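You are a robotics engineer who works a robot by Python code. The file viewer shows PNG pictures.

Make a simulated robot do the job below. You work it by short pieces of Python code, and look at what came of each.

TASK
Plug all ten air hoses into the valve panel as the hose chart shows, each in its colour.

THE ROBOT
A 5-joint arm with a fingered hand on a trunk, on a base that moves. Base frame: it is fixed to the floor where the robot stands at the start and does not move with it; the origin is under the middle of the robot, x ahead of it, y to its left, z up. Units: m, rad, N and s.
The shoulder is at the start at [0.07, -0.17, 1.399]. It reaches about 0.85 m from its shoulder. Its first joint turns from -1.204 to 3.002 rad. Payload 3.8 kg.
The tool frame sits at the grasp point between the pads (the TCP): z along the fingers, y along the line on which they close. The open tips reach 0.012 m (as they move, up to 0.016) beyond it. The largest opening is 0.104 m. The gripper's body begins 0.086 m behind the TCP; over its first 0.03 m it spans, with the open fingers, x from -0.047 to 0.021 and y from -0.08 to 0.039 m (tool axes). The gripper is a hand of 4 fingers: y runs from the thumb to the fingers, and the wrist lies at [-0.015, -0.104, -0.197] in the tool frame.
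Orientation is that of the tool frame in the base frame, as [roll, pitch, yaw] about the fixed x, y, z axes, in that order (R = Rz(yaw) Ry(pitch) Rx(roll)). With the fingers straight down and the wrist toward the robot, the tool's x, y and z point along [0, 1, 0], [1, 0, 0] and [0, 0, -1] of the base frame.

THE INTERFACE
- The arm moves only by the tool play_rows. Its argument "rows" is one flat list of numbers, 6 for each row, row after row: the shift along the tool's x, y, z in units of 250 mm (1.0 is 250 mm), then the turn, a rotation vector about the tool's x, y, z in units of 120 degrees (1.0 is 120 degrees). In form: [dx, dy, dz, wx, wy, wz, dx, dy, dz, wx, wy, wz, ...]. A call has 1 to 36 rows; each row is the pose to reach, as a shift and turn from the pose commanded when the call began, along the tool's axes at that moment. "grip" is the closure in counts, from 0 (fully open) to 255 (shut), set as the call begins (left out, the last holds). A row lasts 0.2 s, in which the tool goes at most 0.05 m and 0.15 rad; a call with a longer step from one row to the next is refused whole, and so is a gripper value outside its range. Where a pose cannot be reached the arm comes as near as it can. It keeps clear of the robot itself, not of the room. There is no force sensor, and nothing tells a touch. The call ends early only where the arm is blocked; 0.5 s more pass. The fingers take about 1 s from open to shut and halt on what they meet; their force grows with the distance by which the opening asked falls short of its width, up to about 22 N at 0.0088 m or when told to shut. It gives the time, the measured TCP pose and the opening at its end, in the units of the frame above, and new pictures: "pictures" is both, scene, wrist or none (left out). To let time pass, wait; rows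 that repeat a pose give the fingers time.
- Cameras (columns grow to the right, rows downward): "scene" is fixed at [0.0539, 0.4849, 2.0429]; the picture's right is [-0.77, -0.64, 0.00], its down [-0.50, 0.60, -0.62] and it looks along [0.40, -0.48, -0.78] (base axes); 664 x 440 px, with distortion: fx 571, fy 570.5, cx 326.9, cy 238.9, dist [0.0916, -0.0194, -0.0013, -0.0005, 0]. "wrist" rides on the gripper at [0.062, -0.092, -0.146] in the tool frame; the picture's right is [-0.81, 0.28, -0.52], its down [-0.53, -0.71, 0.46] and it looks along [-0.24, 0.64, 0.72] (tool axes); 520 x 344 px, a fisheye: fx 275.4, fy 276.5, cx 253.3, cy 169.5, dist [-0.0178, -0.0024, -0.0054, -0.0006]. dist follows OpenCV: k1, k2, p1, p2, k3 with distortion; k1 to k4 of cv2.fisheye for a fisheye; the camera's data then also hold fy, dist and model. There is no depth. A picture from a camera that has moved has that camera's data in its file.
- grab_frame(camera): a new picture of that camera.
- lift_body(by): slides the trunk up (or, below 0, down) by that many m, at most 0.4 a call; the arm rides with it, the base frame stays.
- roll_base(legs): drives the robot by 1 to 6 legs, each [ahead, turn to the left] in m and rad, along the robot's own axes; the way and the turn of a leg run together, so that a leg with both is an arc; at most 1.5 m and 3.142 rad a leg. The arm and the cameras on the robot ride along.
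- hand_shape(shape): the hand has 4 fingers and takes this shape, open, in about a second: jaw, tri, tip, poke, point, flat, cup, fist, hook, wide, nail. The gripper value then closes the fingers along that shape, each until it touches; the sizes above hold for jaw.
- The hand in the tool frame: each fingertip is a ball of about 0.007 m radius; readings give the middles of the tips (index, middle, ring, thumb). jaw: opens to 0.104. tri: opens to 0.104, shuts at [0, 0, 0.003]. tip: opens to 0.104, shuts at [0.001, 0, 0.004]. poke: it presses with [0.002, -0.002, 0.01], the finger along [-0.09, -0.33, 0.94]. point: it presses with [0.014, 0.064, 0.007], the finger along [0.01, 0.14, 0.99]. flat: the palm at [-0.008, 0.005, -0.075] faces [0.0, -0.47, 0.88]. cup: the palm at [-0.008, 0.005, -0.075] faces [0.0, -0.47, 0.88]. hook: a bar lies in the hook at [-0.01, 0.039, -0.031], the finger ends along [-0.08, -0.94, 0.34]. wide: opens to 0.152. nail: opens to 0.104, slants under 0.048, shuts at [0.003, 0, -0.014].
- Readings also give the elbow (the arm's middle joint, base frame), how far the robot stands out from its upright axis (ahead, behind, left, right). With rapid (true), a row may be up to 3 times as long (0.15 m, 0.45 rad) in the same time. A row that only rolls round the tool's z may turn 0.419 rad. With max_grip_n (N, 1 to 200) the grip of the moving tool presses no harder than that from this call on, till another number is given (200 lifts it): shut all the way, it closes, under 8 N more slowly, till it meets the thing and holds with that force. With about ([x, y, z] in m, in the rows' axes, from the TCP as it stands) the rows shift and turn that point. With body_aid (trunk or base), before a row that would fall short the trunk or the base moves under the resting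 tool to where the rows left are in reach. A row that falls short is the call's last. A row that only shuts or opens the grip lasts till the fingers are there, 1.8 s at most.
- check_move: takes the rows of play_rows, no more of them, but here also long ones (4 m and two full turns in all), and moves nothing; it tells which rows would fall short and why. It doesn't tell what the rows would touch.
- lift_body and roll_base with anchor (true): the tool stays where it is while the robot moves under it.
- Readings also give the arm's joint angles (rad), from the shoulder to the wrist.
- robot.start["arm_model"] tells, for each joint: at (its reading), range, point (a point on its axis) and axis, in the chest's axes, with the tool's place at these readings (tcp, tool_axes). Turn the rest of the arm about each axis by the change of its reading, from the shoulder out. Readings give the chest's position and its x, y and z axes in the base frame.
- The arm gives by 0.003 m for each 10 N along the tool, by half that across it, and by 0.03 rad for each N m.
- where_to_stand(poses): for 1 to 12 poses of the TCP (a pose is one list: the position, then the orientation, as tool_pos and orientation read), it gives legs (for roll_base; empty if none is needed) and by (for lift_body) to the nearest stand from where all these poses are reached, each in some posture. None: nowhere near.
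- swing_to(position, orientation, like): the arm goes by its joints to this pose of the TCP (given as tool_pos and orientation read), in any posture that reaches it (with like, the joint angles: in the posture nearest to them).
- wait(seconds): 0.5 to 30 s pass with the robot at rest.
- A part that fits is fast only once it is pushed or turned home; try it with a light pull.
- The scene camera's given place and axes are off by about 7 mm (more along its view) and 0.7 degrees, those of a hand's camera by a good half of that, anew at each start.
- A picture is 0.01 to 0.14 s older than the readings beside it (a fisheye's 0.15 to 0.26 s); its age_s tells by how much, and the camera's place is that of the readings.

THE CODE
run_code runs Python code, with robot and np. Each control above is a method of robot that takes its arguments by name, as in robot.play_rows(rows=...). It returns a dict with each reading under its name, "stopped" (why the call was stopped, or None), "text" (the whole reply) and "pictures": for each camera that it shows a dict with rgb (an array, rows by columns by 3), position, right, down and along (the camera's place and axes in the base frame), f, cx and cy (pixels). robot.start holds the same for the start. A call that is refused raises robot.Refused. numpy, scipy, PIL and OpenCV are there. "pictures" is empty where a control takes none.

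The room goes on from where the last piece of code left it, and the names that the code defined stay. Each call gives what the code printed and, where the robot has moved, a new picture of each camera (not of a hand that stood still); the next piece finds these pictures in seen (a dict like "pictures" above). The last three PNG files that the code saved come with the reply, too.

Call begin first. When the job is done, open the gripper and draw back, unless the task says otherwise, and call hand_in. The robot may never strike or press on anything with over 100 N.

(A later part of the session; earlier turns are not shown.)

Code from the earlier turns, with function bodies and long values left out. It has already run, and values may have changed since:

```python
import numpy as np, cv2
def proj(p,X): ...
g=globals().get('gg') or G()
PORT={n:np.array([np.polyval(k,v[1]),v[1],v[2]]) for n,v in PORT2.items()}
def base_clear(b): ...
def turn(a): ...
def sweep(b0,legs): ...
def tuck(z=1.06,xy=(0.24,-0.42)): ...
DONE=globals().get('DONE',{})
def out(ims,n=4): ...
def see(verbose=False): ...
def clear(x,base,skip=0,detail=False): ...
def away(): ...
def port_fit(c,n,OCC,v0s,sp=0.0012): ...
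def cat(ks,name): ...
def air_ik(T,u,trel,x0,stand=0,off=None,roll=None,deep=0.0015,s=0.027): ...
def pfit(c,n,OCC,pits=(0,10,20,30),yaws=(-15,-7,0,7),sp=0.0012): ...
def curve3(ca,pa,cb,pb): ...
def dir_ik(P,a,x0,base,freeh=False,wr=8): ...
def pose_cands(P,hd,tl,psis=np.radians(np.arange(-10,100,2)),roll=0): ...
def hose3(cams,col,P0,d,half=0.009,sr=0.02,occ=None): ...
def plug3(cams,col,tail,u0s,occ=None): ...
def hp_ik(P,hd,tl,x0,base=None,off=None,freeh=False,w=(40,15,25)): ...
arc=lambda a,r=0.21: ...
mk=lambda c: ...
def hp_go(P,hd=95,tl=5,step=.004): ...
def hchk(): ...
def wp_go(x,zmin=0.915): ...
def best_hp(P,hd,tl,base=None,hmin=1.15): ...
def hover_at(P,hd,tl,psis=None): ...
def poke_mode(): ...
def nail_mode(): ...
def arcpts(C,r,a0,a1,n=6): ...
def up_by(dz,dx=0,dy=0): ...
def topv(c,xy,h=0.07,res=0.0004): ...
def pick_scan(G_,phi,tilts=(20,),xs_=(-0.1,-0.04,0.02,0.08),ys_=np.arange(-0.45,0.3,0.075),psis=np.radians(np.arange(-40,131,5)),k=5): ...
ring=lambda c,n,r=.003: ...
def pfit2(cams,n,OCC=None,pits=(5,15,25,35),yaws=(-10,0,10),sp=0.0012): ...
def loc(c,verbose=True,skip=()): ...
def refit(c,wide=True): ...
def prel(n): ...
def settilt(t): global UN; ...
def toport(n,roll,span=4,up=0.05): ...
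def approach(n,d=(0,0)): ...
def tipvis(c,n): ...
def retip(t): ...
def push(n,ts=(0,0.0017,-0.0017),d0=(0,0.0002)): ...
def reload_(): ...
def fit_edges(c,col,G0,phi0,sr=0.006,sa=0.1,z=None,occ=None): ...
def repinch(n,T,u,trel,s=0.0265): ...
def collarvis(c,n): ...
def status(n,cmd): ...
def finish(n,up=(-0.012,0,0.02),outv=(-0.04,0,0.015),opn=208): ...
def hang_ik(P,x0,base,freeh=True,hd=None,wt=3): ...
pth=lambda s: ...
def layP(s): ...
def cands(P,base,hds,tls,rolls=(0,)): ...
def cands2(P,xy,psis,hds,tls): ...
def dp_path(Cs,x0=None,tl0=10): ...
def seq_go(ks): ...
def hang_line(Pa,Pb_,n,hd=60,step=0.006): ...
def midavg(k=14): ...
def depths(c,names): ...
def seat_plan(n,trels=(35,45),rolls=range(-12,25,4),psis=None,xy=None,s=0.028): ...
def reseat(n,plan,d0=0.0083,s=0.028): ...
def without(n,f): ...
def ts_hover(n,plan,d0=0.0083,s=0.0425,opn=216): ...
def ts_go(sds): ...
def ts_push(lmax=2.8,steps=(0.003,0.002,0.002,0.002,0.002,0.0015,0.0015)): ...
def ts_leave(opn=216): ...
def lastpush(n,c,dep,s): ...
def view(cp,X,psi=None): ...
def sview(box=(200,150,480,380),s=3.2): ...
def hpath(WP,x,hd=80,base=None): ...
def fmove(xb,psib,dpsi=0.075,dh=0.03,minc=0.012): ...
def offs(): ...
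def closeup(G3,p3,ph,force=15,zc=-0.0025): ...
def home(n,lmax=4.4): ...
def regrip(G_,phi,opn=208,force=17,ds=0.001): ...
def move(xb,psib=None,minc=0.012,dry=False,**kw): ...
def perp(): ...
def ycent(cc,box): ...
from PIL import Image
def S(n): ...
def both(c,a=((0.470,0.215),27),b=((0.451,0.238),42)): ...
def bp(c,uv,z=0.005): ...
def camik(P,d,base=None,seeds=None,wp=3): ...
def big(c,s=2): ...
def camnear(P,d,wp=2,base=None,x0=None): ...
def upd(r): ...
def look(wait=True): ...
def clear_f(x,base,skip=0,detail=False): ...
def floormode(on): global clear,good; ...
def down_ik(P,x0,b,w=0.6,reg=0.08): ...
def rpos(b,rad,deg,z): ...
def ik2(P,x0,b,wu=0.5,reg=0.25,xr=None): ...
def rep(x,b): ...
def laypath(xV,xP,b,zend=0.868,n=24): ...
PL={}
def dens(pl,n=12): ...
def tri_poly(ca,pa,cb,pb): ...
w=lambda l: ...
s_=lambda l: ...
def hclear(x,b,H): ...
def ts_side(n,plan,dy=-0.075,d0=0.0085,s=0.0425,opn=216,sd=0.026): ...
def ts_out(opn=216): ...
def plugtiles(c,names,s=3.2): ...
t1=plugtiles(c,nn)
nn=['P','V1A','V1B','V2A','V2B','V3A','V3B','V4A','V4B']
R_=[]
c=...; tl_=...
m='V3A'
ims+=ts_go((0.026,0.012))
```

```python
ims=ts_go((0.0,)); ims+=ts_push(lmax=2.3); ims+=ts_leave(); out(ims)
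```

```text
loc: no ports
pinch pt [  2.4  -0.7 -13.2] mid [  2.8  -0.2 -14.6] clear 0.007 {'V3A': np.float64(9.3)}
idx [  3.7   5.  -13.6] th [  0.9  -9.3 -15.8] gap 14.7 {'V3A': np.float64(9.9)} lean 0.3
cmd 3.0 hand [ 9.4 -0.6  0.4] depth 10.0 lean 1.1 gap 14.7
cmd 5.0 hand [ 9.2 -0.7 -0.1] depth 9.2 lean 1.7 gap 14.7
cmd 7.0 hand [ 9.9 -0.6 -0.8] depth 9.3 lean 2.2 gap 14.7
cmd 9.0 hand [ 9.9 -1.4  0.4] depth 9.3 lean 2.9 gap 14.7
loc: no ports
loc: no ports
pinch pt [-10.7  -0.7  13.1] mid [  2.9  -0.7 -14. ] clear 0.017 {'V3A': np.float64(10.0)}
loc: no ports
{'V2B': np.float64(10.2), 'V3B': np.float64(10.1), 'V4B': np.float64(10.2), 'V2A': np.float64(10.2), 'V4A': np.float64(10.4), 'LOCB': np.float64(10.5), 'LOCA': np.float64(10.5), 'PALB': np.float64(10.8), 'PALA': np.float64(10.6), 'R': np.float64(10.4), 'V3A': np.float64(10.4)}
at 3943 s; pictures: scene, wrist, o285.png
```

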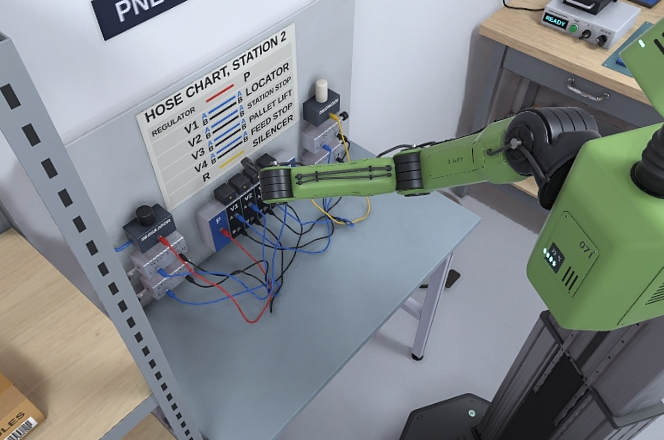

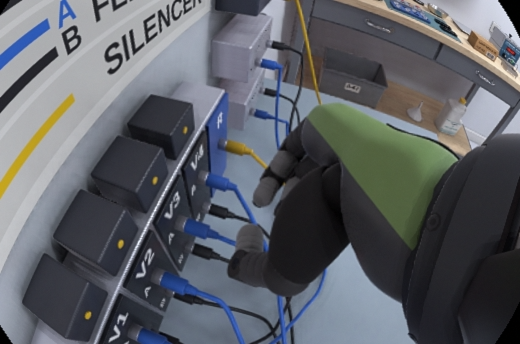

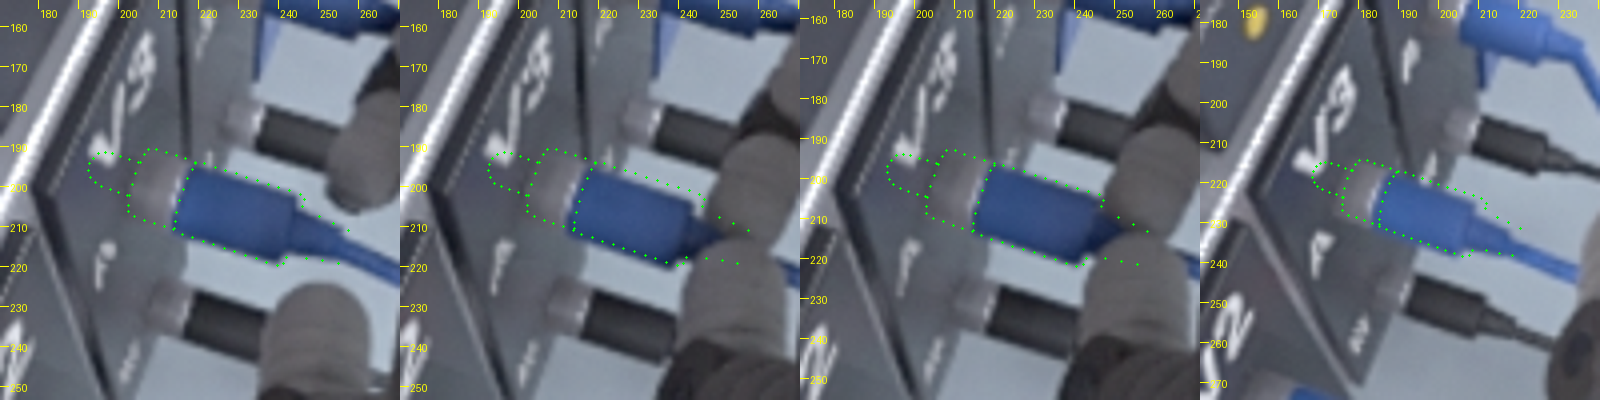

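```python
g.sp,g.sr=0.03,0.1; up_by(0.07,-0.04,0)
print({m:PORT[m].round(3).tolist() for m in ('REG','FEEDA','STAB')})
nn=['REG','FEEDA','FEEDB','STAA','STAB']; tl_=[]
for P,hd,t in [((0.665,0.06,1.14),15,25),((0.67,0.115,1.14),20,20)]:
    hover_at(np.array(P),hd,t,psis=np.arange(0.9,1.9,0.05)); c=see(False); print(depths(c,nn+['P'])); tl_+=plugtiles(c,nn)
out(tl_,5); big(c,2).save('cur_w.png')
```

```text
{'REG': [0.81, 0.133, 1.096], 'FEEDA': [0.811, 0.162, 1.011], 'STAB': [0.809, 0.106, 0.926]}
hover 1.35 [ 0.07  0.82  1.75 -1.98  2.5   1.48] [ 0.   1.2 -7.3 12.8]
move altlta clear 0.108 box [ 0.65 -0.16  1.11] [0.7  0.06 1.14]
{'REG': np.float64(9.7), 'FEEDA': np.float64(9.3), 'FEEDB': np.float64(9.1), 'STAA': np.float64(9.5), 'STAB': np.float64(9.0), 'P': np.float64(9.0)}
hover 1.45 [ 0.14  0.84  1.6  -1.98  2.52  1.48] [  0.   -0.  -12.2   6.1]
move lta clear 0.097 box [0.64 0.07 1.14] [0.67 0.12 1.14]
{'REG': np.float64(11.1), 'FEEDA': np.float64(10.2), 'FEEDB': np.float64(9.9), 'STAA': np.float64(10.1), 'STAB': np.float64(10.6), 'P': np.float64(10.1)}
at 3953 s; pictures: scene, wrist, o286.png, cur_w.png
```

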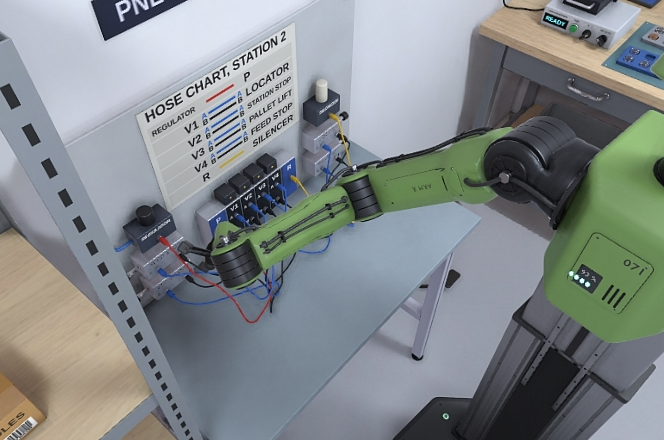

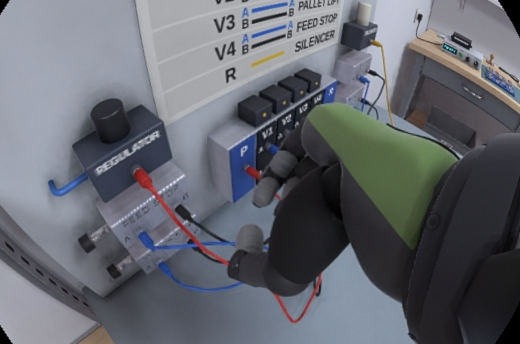

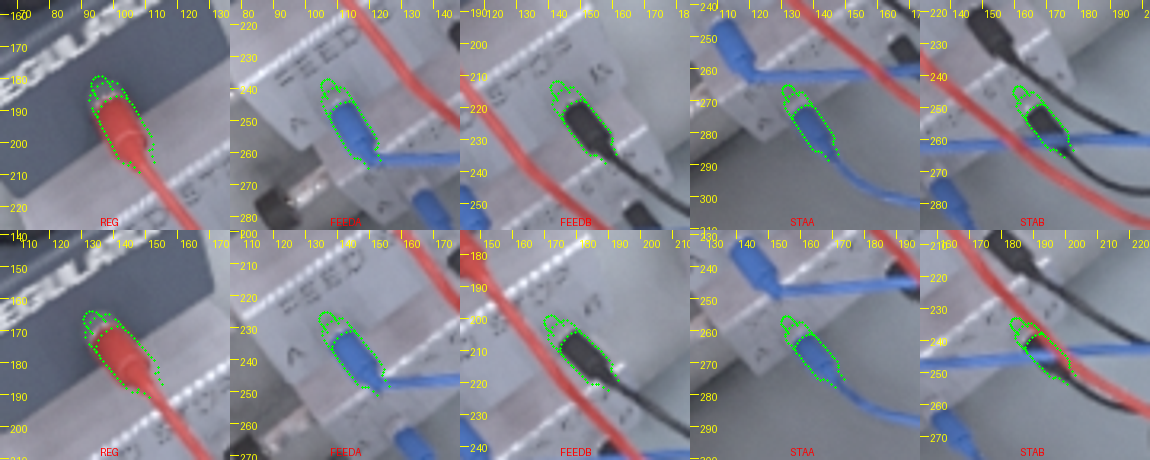

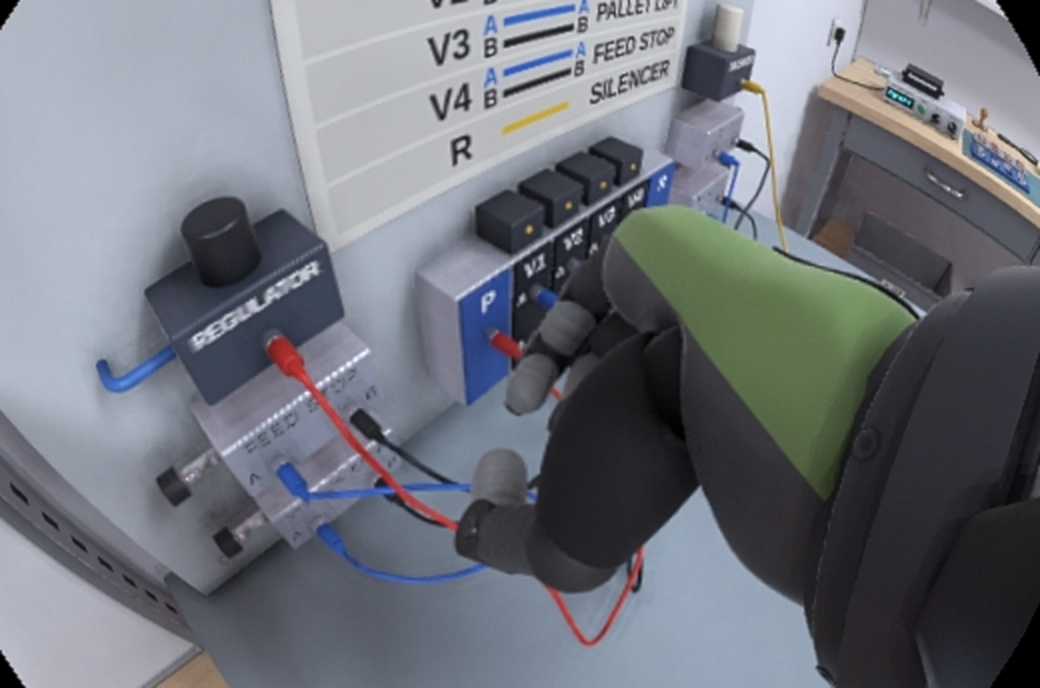

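```python
up_by(0.0,-0.08,-0.04)
hover_at(np.array([0.60,-0.15,1.04]),70,10,psis=np.arange(0.9,1.9,0.05)); c=look(); big(c,3).save('t1.png')
hover_at(np.array([0.58,-0.10,0.96]),75,25,psis=np.arange(0.9,1.9,0.05)); c=look(); big(c,3).save('t2.png')
```

```text
hover 0.9 [-0.26  0.67  2.01 -1.48  1.59  1.48] [ 0.  -0.2  0.1 -0.7]
move atatat clear 0.127 box [ 0.55 -0.15  1.04] [0.6  0.1  1.13]
hover 0.9 [-0.33  0.69  2.14 -1.29  1.72  1.36] [ 0.   0.   0.1 -0. ]
move tallat clear 0.085 box [ 0.58 -0.15  0.94] [ 0.6  -0.1   1.06]
at 3968 s; pictures: scene, wrist, t1.png, t2.png
```

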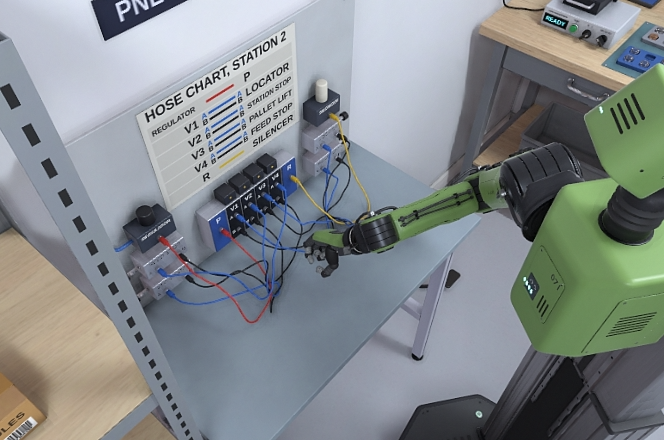

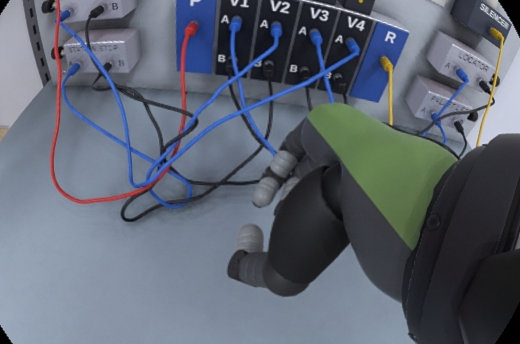

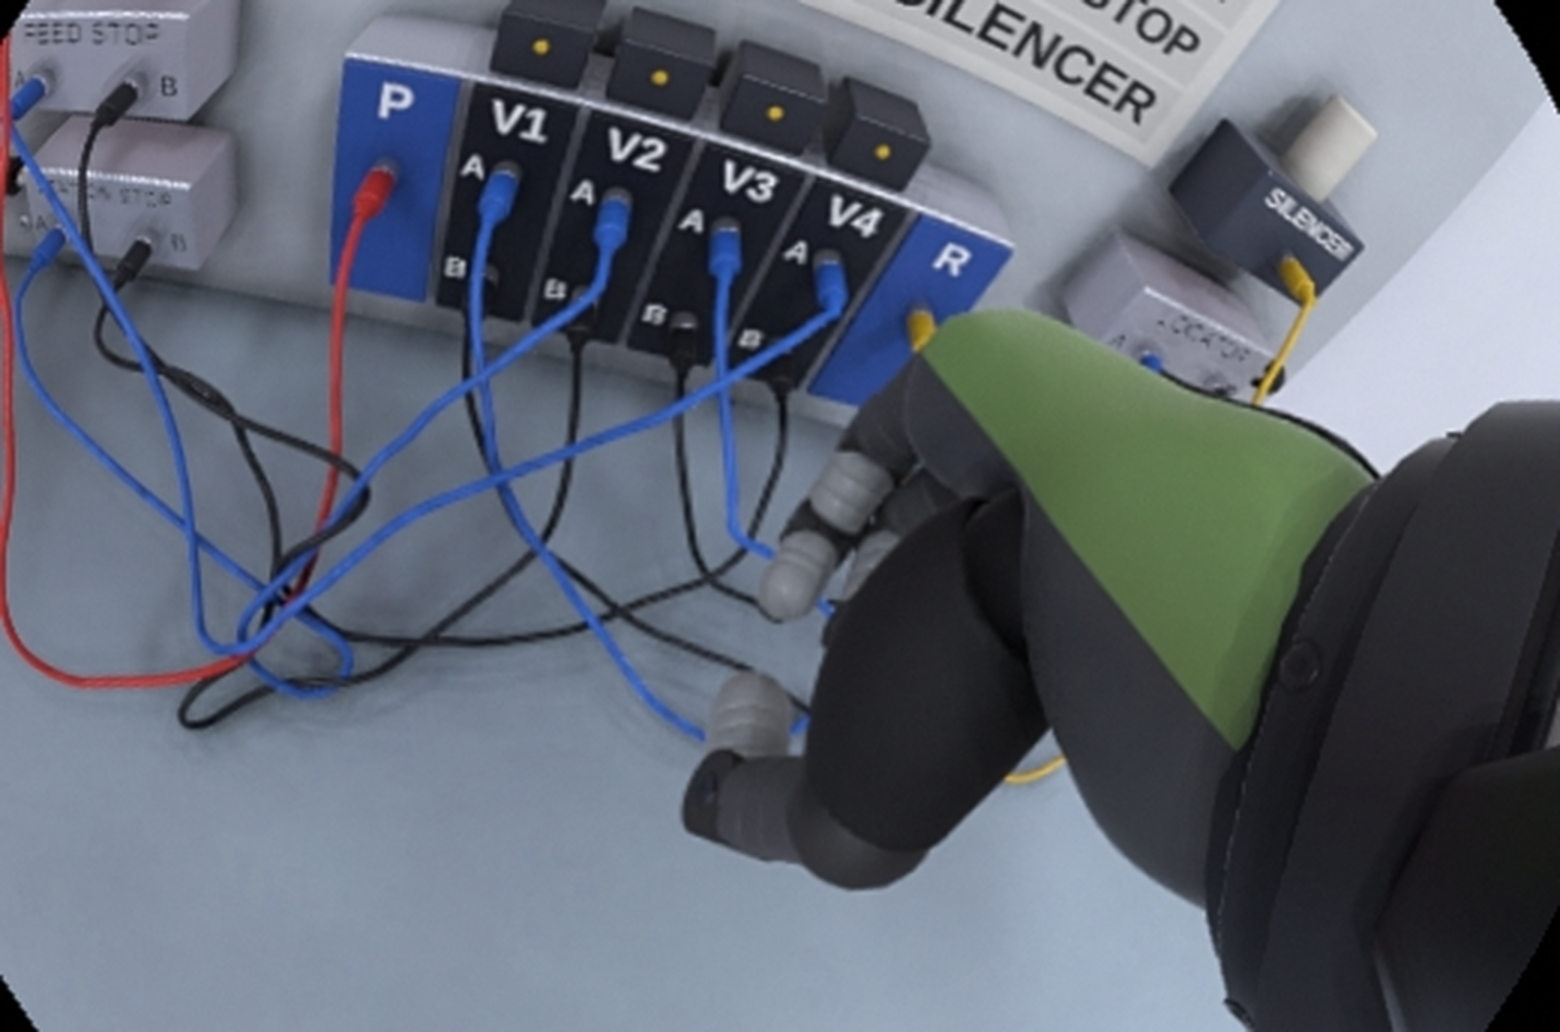

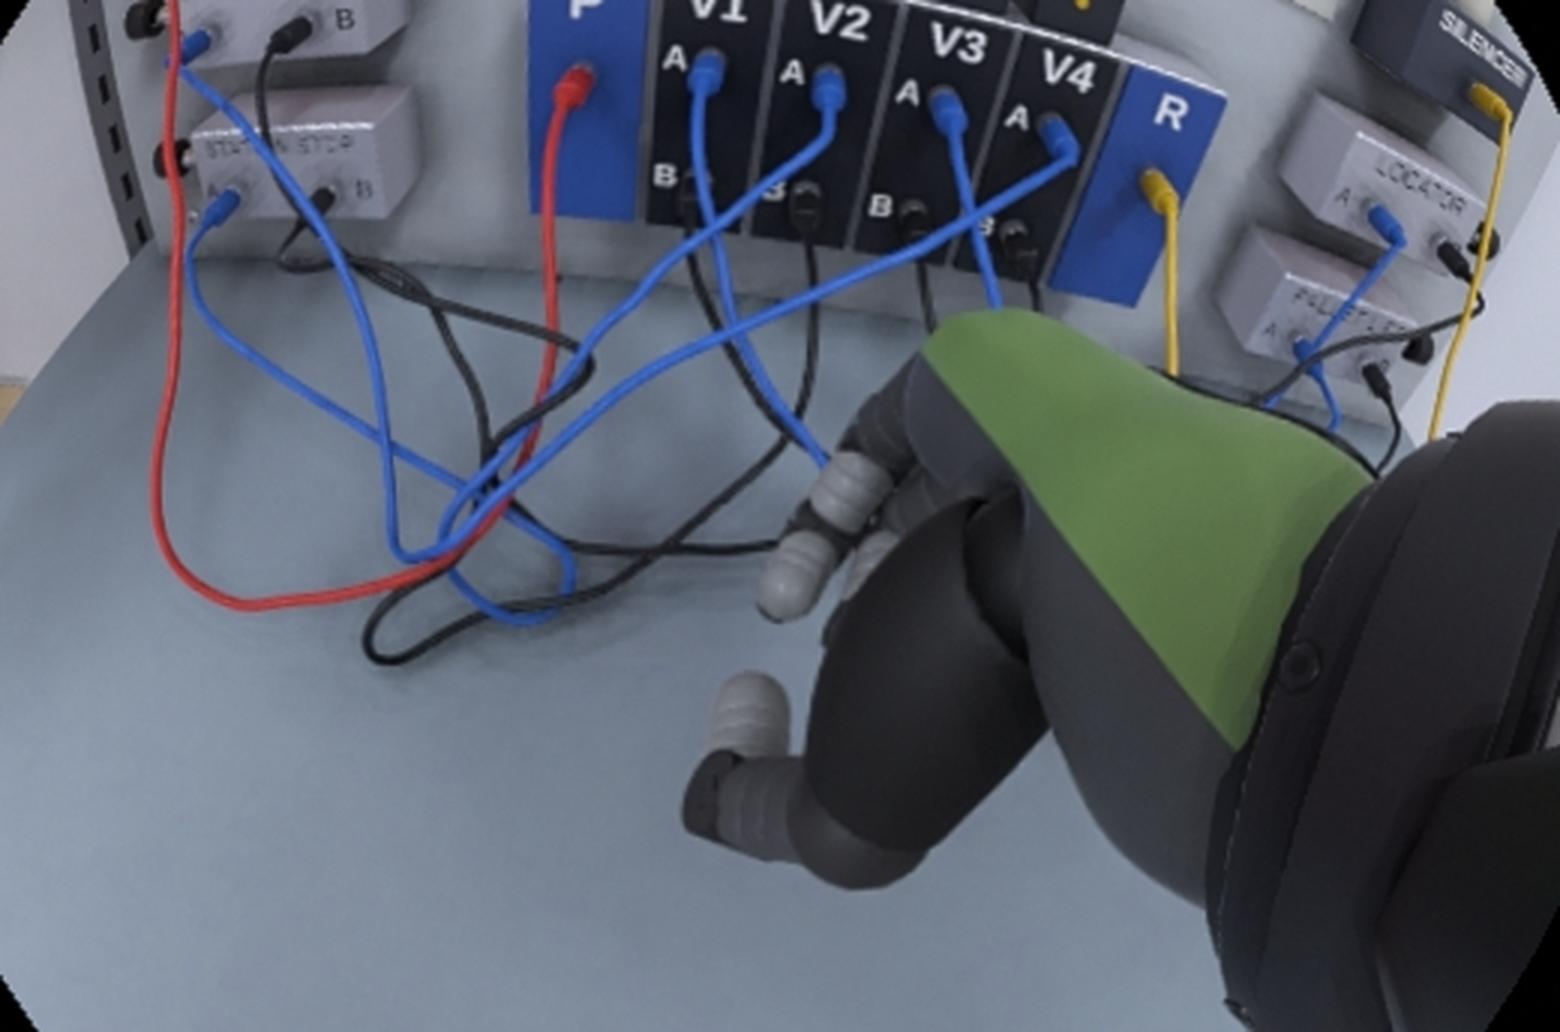

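```python
def avgshot(n=4):
    c=look(); a=[c['rgb'].astype(float)]+[robot.grab_frame(camera='wrist')['pictures']['wrist']['rgb'].astype(float) for _ in range(n-1)]; c['rgb']=np.mean(a,0).astype(np.uint8); return c
def crop(c,P,half=80,s=6,gamma=0.6):
    u,v=proj(c,np.array(P)); im=Image.fromarray((255*(c['rgb']/255.)**gamma).astype(np.uint8)).crop((int(u-half),int(v-half),int(u+half),int(v+half))); return im.resize((int(2*half*s),)*2,Image.LANCZOS)
up_by(0.09)
hover_at(np.array([0.655,-0.045,1.035]),80,5,psis=np.arange(0.9,1.7,0.05)); ca=avgshot(); crop(ca,(0.70,0.03,0.90),95,5.5).save('t1.png')
hover_at(np.array([0.58,0.0,0.93]),55,35,psis=np.arange(0.9,1.7,0.05)) if False else None
up_by(0.0,-0.09,0.0); hover_at(np.array([0.565,0.02,0.94]),50,30,psis=np.arange(0.9,1.9,0.05)); cb=avgshot(); crop(cb,(0.70,0.03,0.90),95,5.5).save('t2.png')
```

```text
hover 0.95 [ 0.1   0.56  1.79 -1.55  1.2   1.44] [ 0.  -0.  -0.1 -0.1]
move tla clear 0.082 box [ 0.57 -0.09  1.03] [ 0.65 -0.05  1.13]
hover 1.4 [-0.45  0.87  2.1  -1.76  2.63  1.34] [0.  0.  0.2 0.1]
move taltaltal clear 0.083 box [ 0.53 -0.02  0.94] [0.57 0.07 1.03]
at 3987 s; pictures: scene, wrist, t1.png, t2.png
```

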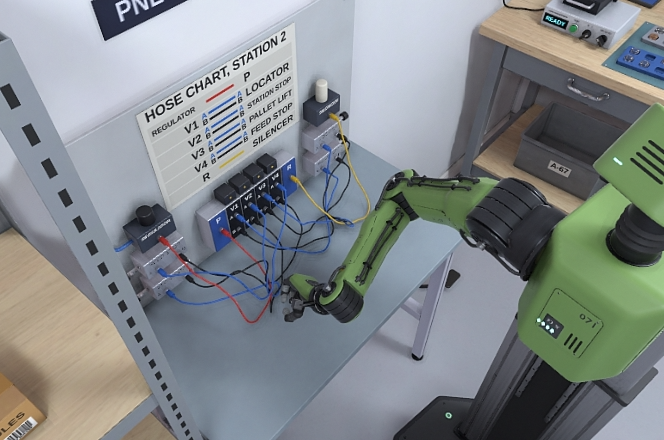

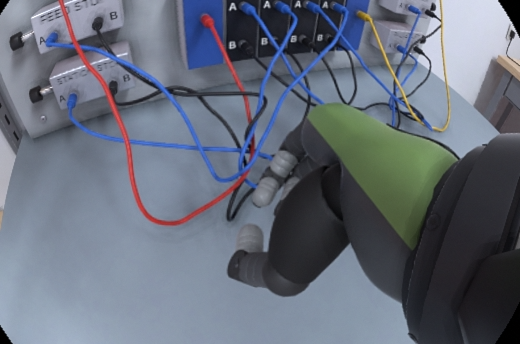

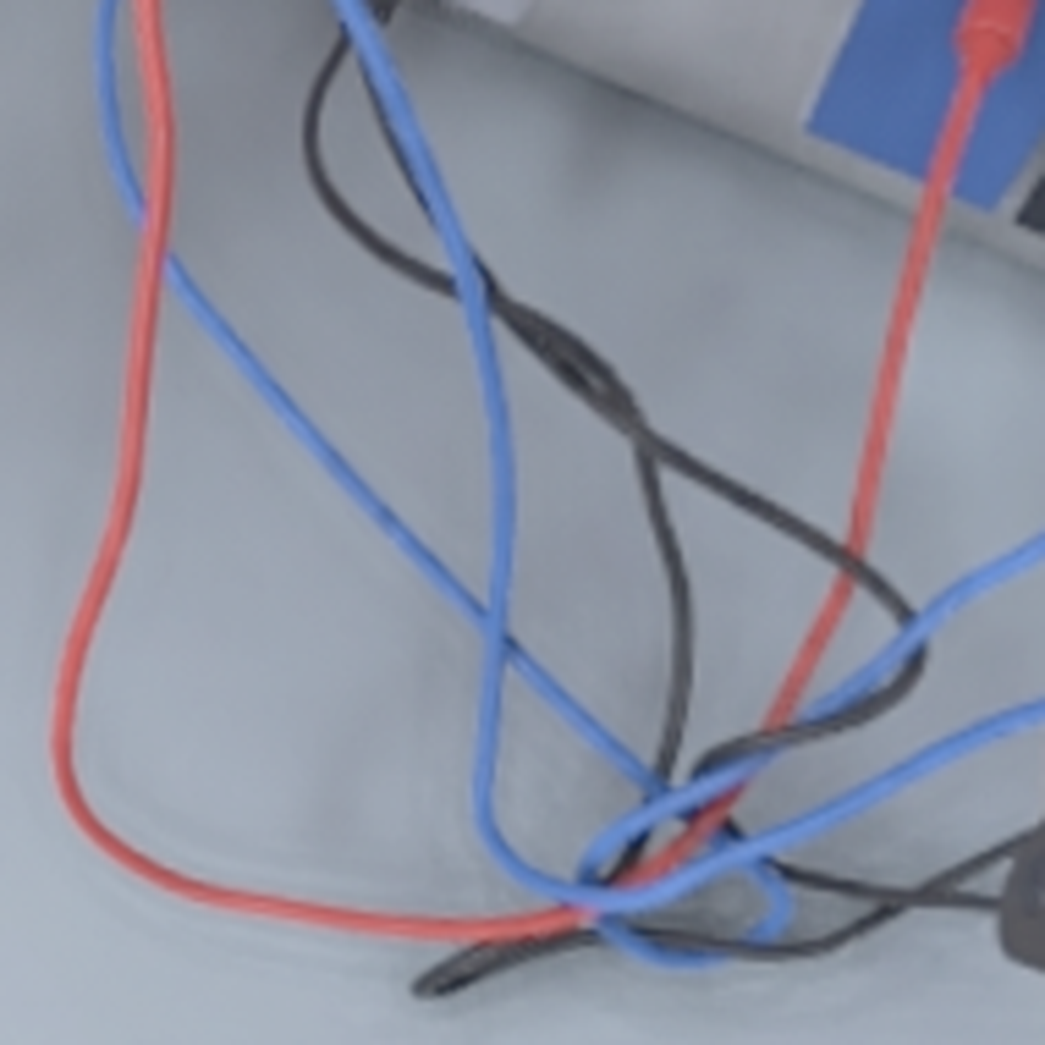

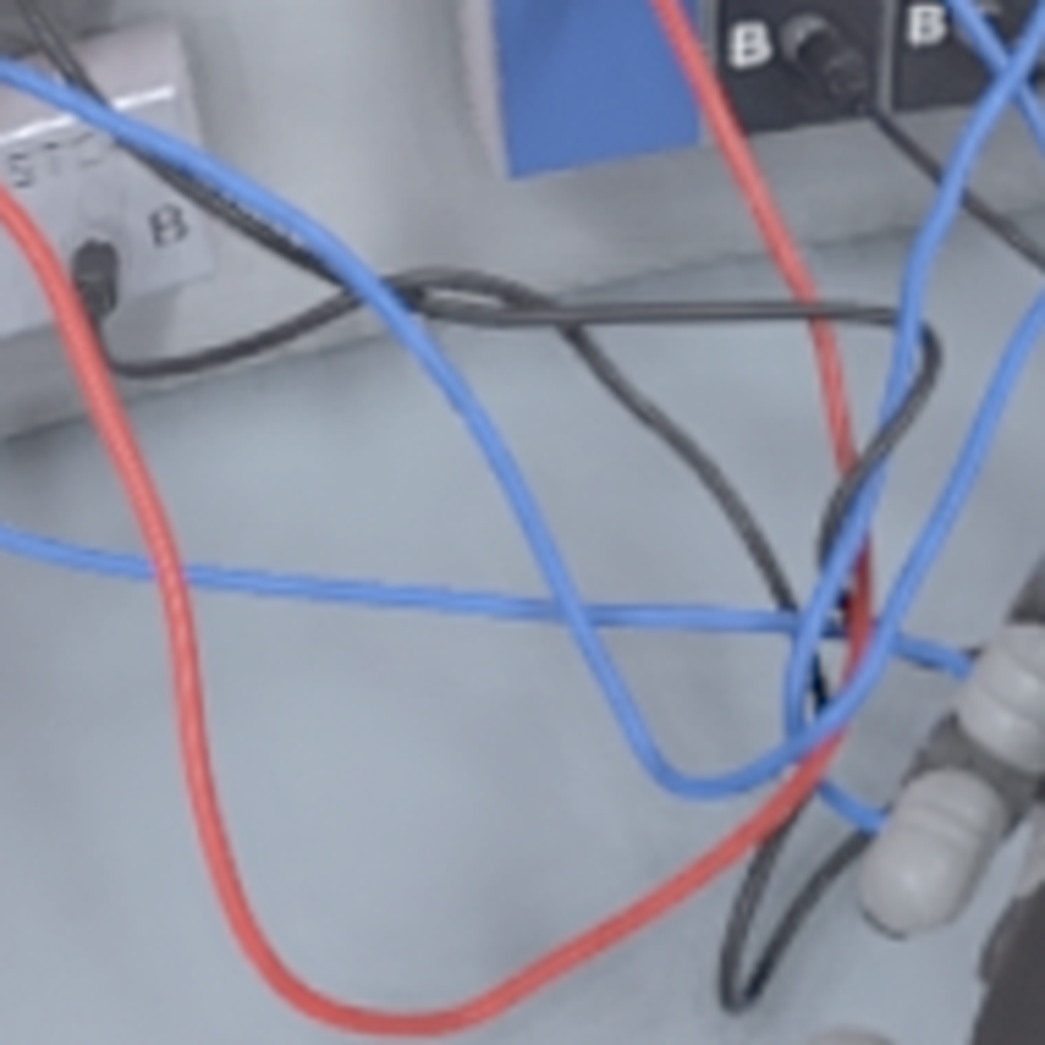

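```python
up_by(0.08,-0.03,0)
hover_at(np.array([0.53,-0.30,0.98]),45,25,psis=np.arange(0.6,1.5,0.05)); ca=avgshot(); crop(ca,(0.70,-0.29,0.90),100,5.2).save('t1.png')
hover_at(np.array([0.55,-0.42,0.98]),70,20,psis=np.arange(0.5,1.4,0.05)); cb=avgshot(); crop(cb,(0.70,-0.29,0.90),100,5.2).save('t2.png')
```

```text
hover 0.85 [-0.94  1.22  2.33 -1.49  2.78  1.38] [ 0.   0.1  2.8 -0.8]
move altaltalt clear 0.082 box [ 0.5  -0.3   0.97] [0.54 0.01 1.01]
hover 0.5 [-0.78  1.2   1.96 -0.68  2.05  1.43] [ 0.  -0.   0.1 -0.1]
move taltal clear 0.098 box [ 0.5  -0.44  0.96] [ 0.55 -0.34  0.98]
at 4005 s; pictures: scene, wrist, t1.png, t2.png
```

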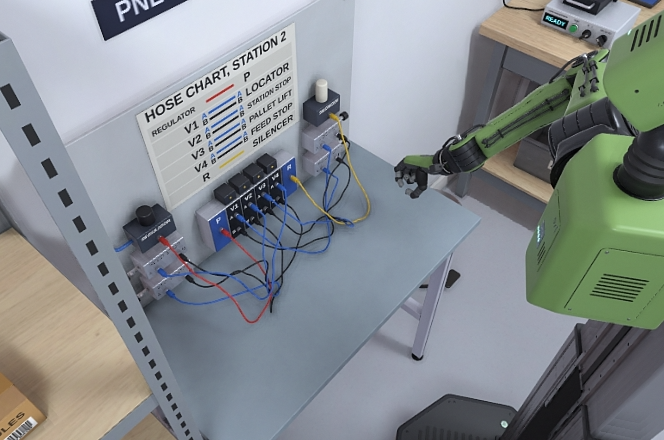

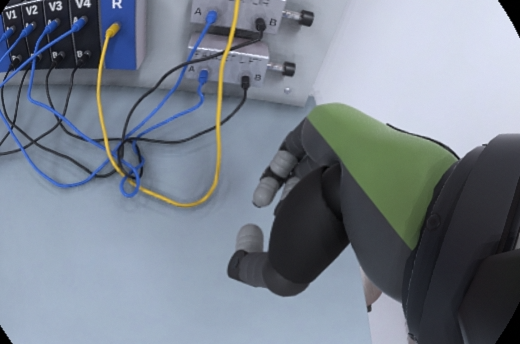

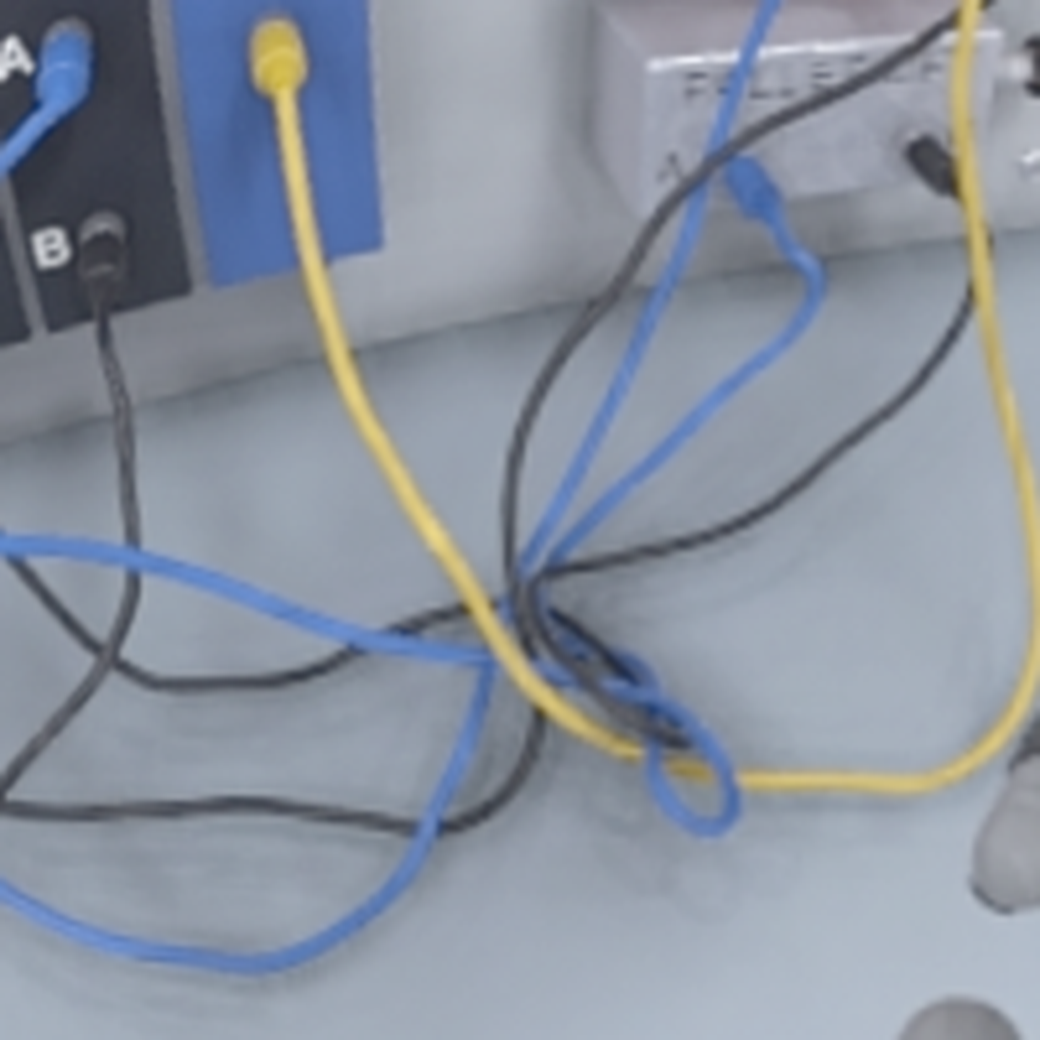

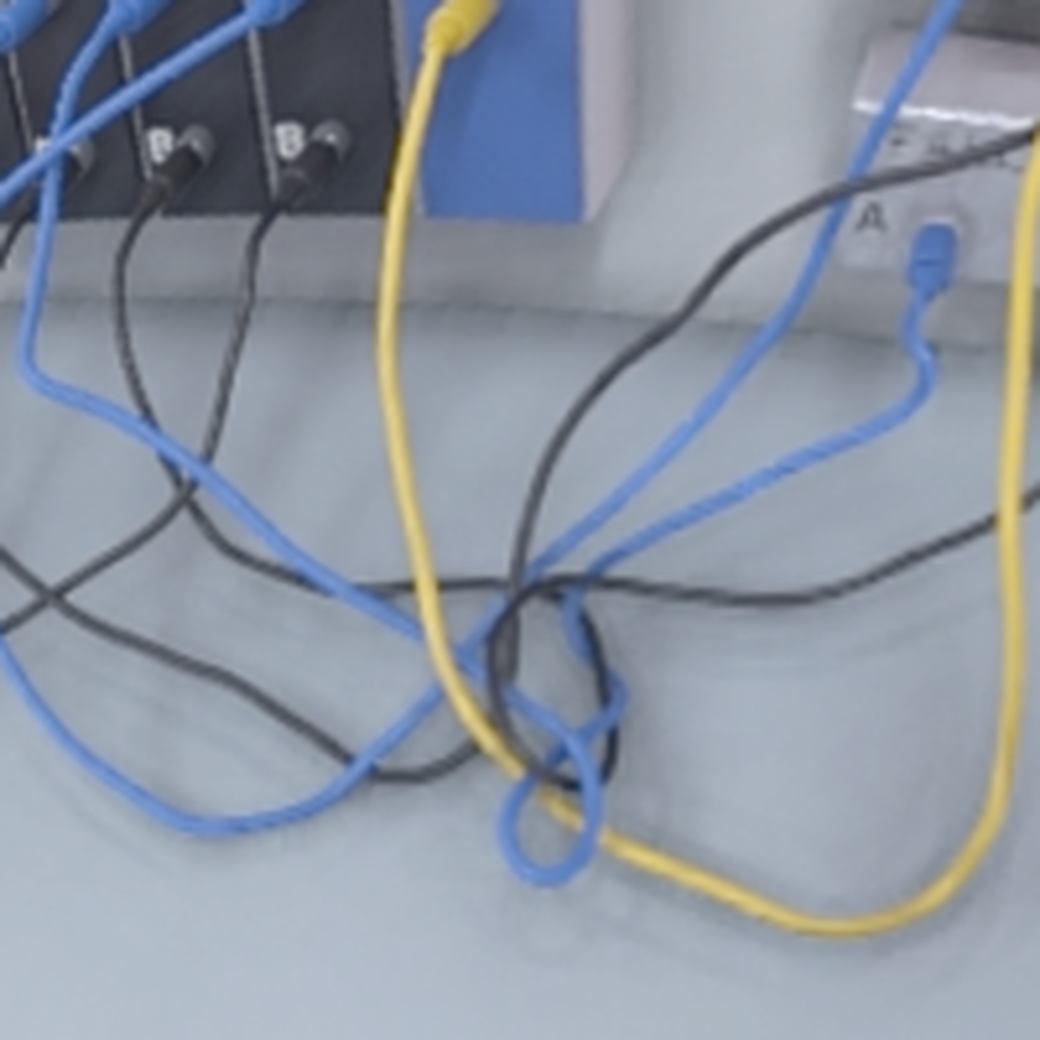

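```python
g.sp,g.sr=0.04,0.13; up_by(0.08,-0.04,0); away(); tuck()
upd(robot.hand_shape(shape='jaw')); upd(robot.play_rows(rows=[0]*6*3,grip=0)); upd(robot.wait(seconds=5))
print(g.p,g.base,g.r['width']); sview((110,10,420,340),3.4).save('final.png')
```

```text
[ 0.4514 -0.4605  1.0428] [ 0.0397 -0.2018  0.502 ] 0.0983
Traceback (most recent call last):
  File "code448", line 3, in <module>
    print(g.p,g.base,g.r['width']); sview((110,10,420,340),3.4).save('final.png')
                                    ~~~~~^^^^^^^^^^^^^^^^^^^^^^
  File "code262", line 2, in sview
    S=scene(); g.S=S; return crop(S,box,s,grid=20,gamma=.9)
                             ~~~~^^^^^^^^^^^^^^^^^^^^^^^^^^
TypeError: crop() got an unexpected keyword argument 'grid'
at 4015 s; pictures: scene, wrist
```

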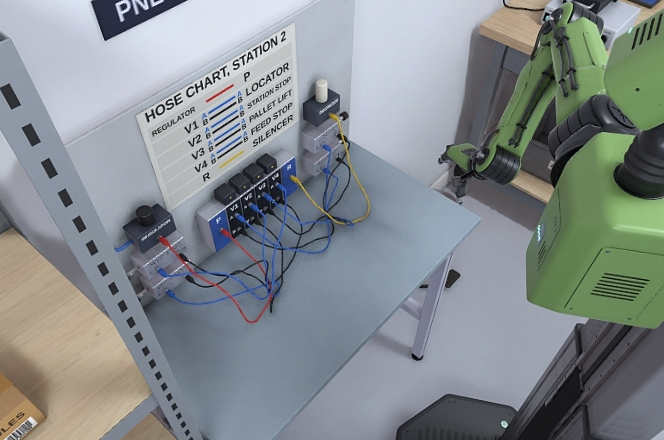

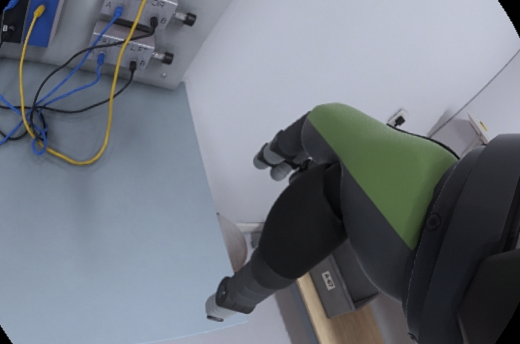

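```python
a=0.15-g.base[2]; bs=sweep(g.base,[[0,a]])
if min(base_clear(b) for b in bs)>0 and min(clear(g.x,b) for b in bs)>0.04: turn(a)
im=np.mean([robot.grab_frame(camera='scene')['pictures']['scene']['rgb'].astype(float) for _ in range(3)],0).astype(np.uint8)
Image.fromarray(im).crop((110,10,420,340)).resize((1116,1188),Image.LANCZOS).save('final.png'); print(g.p,g.base,len(DONE))
```

```text
[ 0.3347 -0.5878  1.0439] [ 0.038  -0.2052  0.14  ] 20
at 4016 s; pictures: scene, wrist, final.png
```

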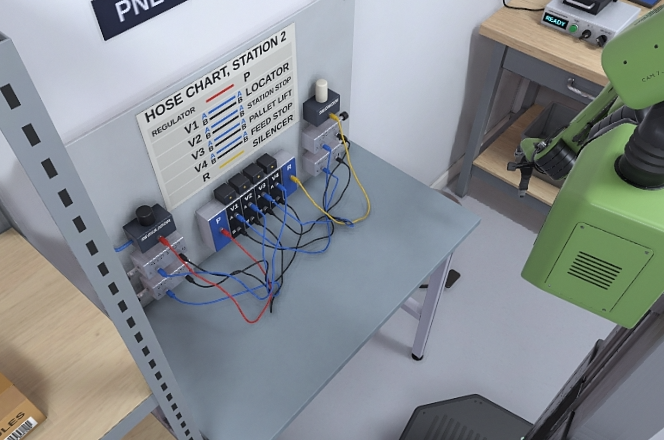

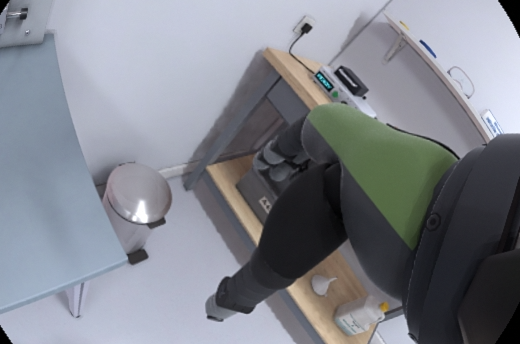

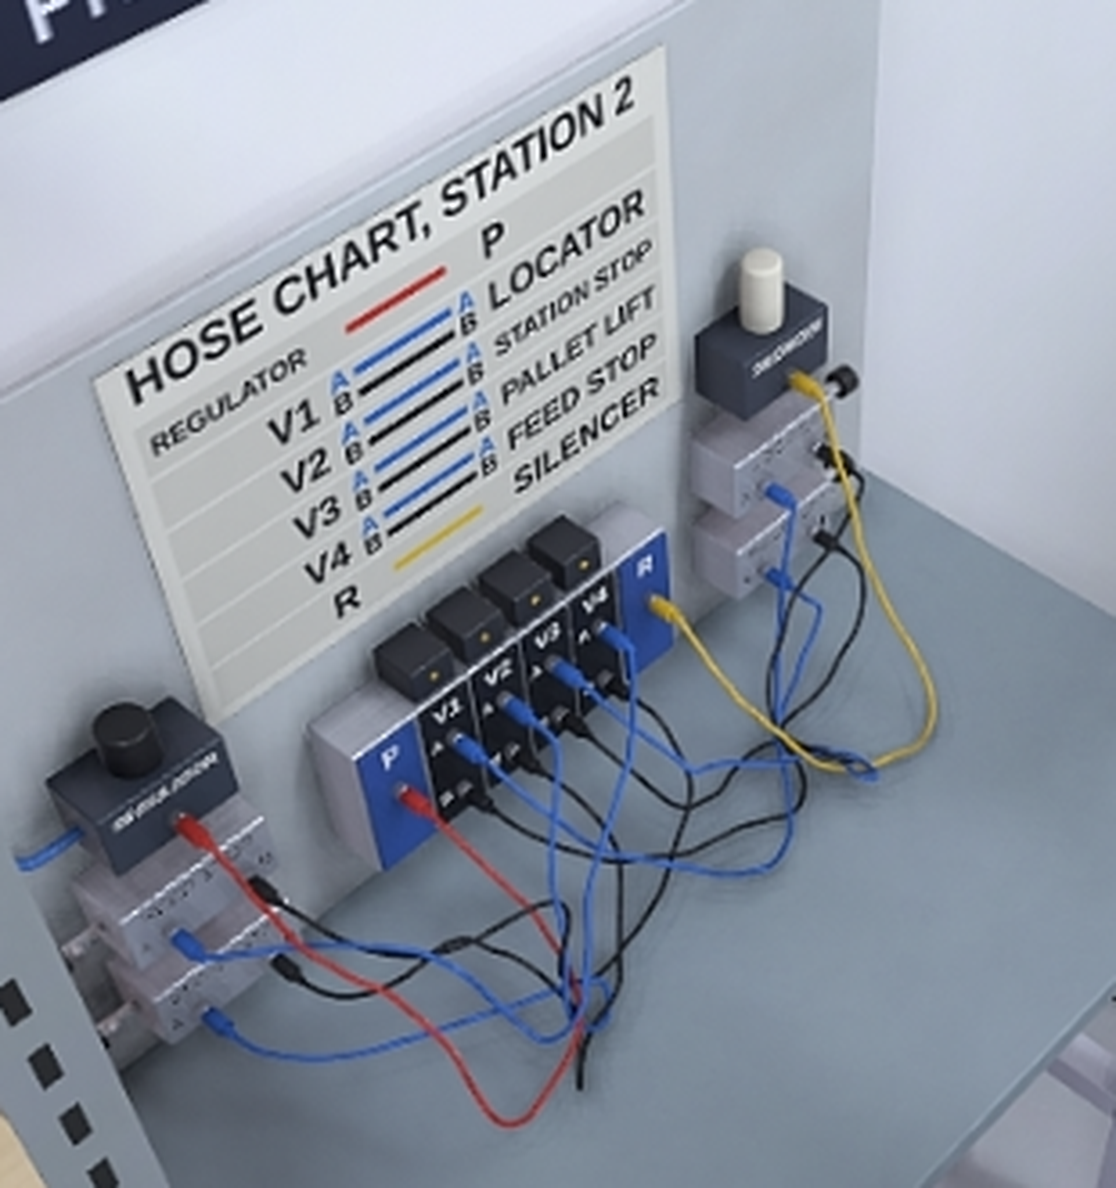

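Request:
hand_in()

```text
Handed in.
```

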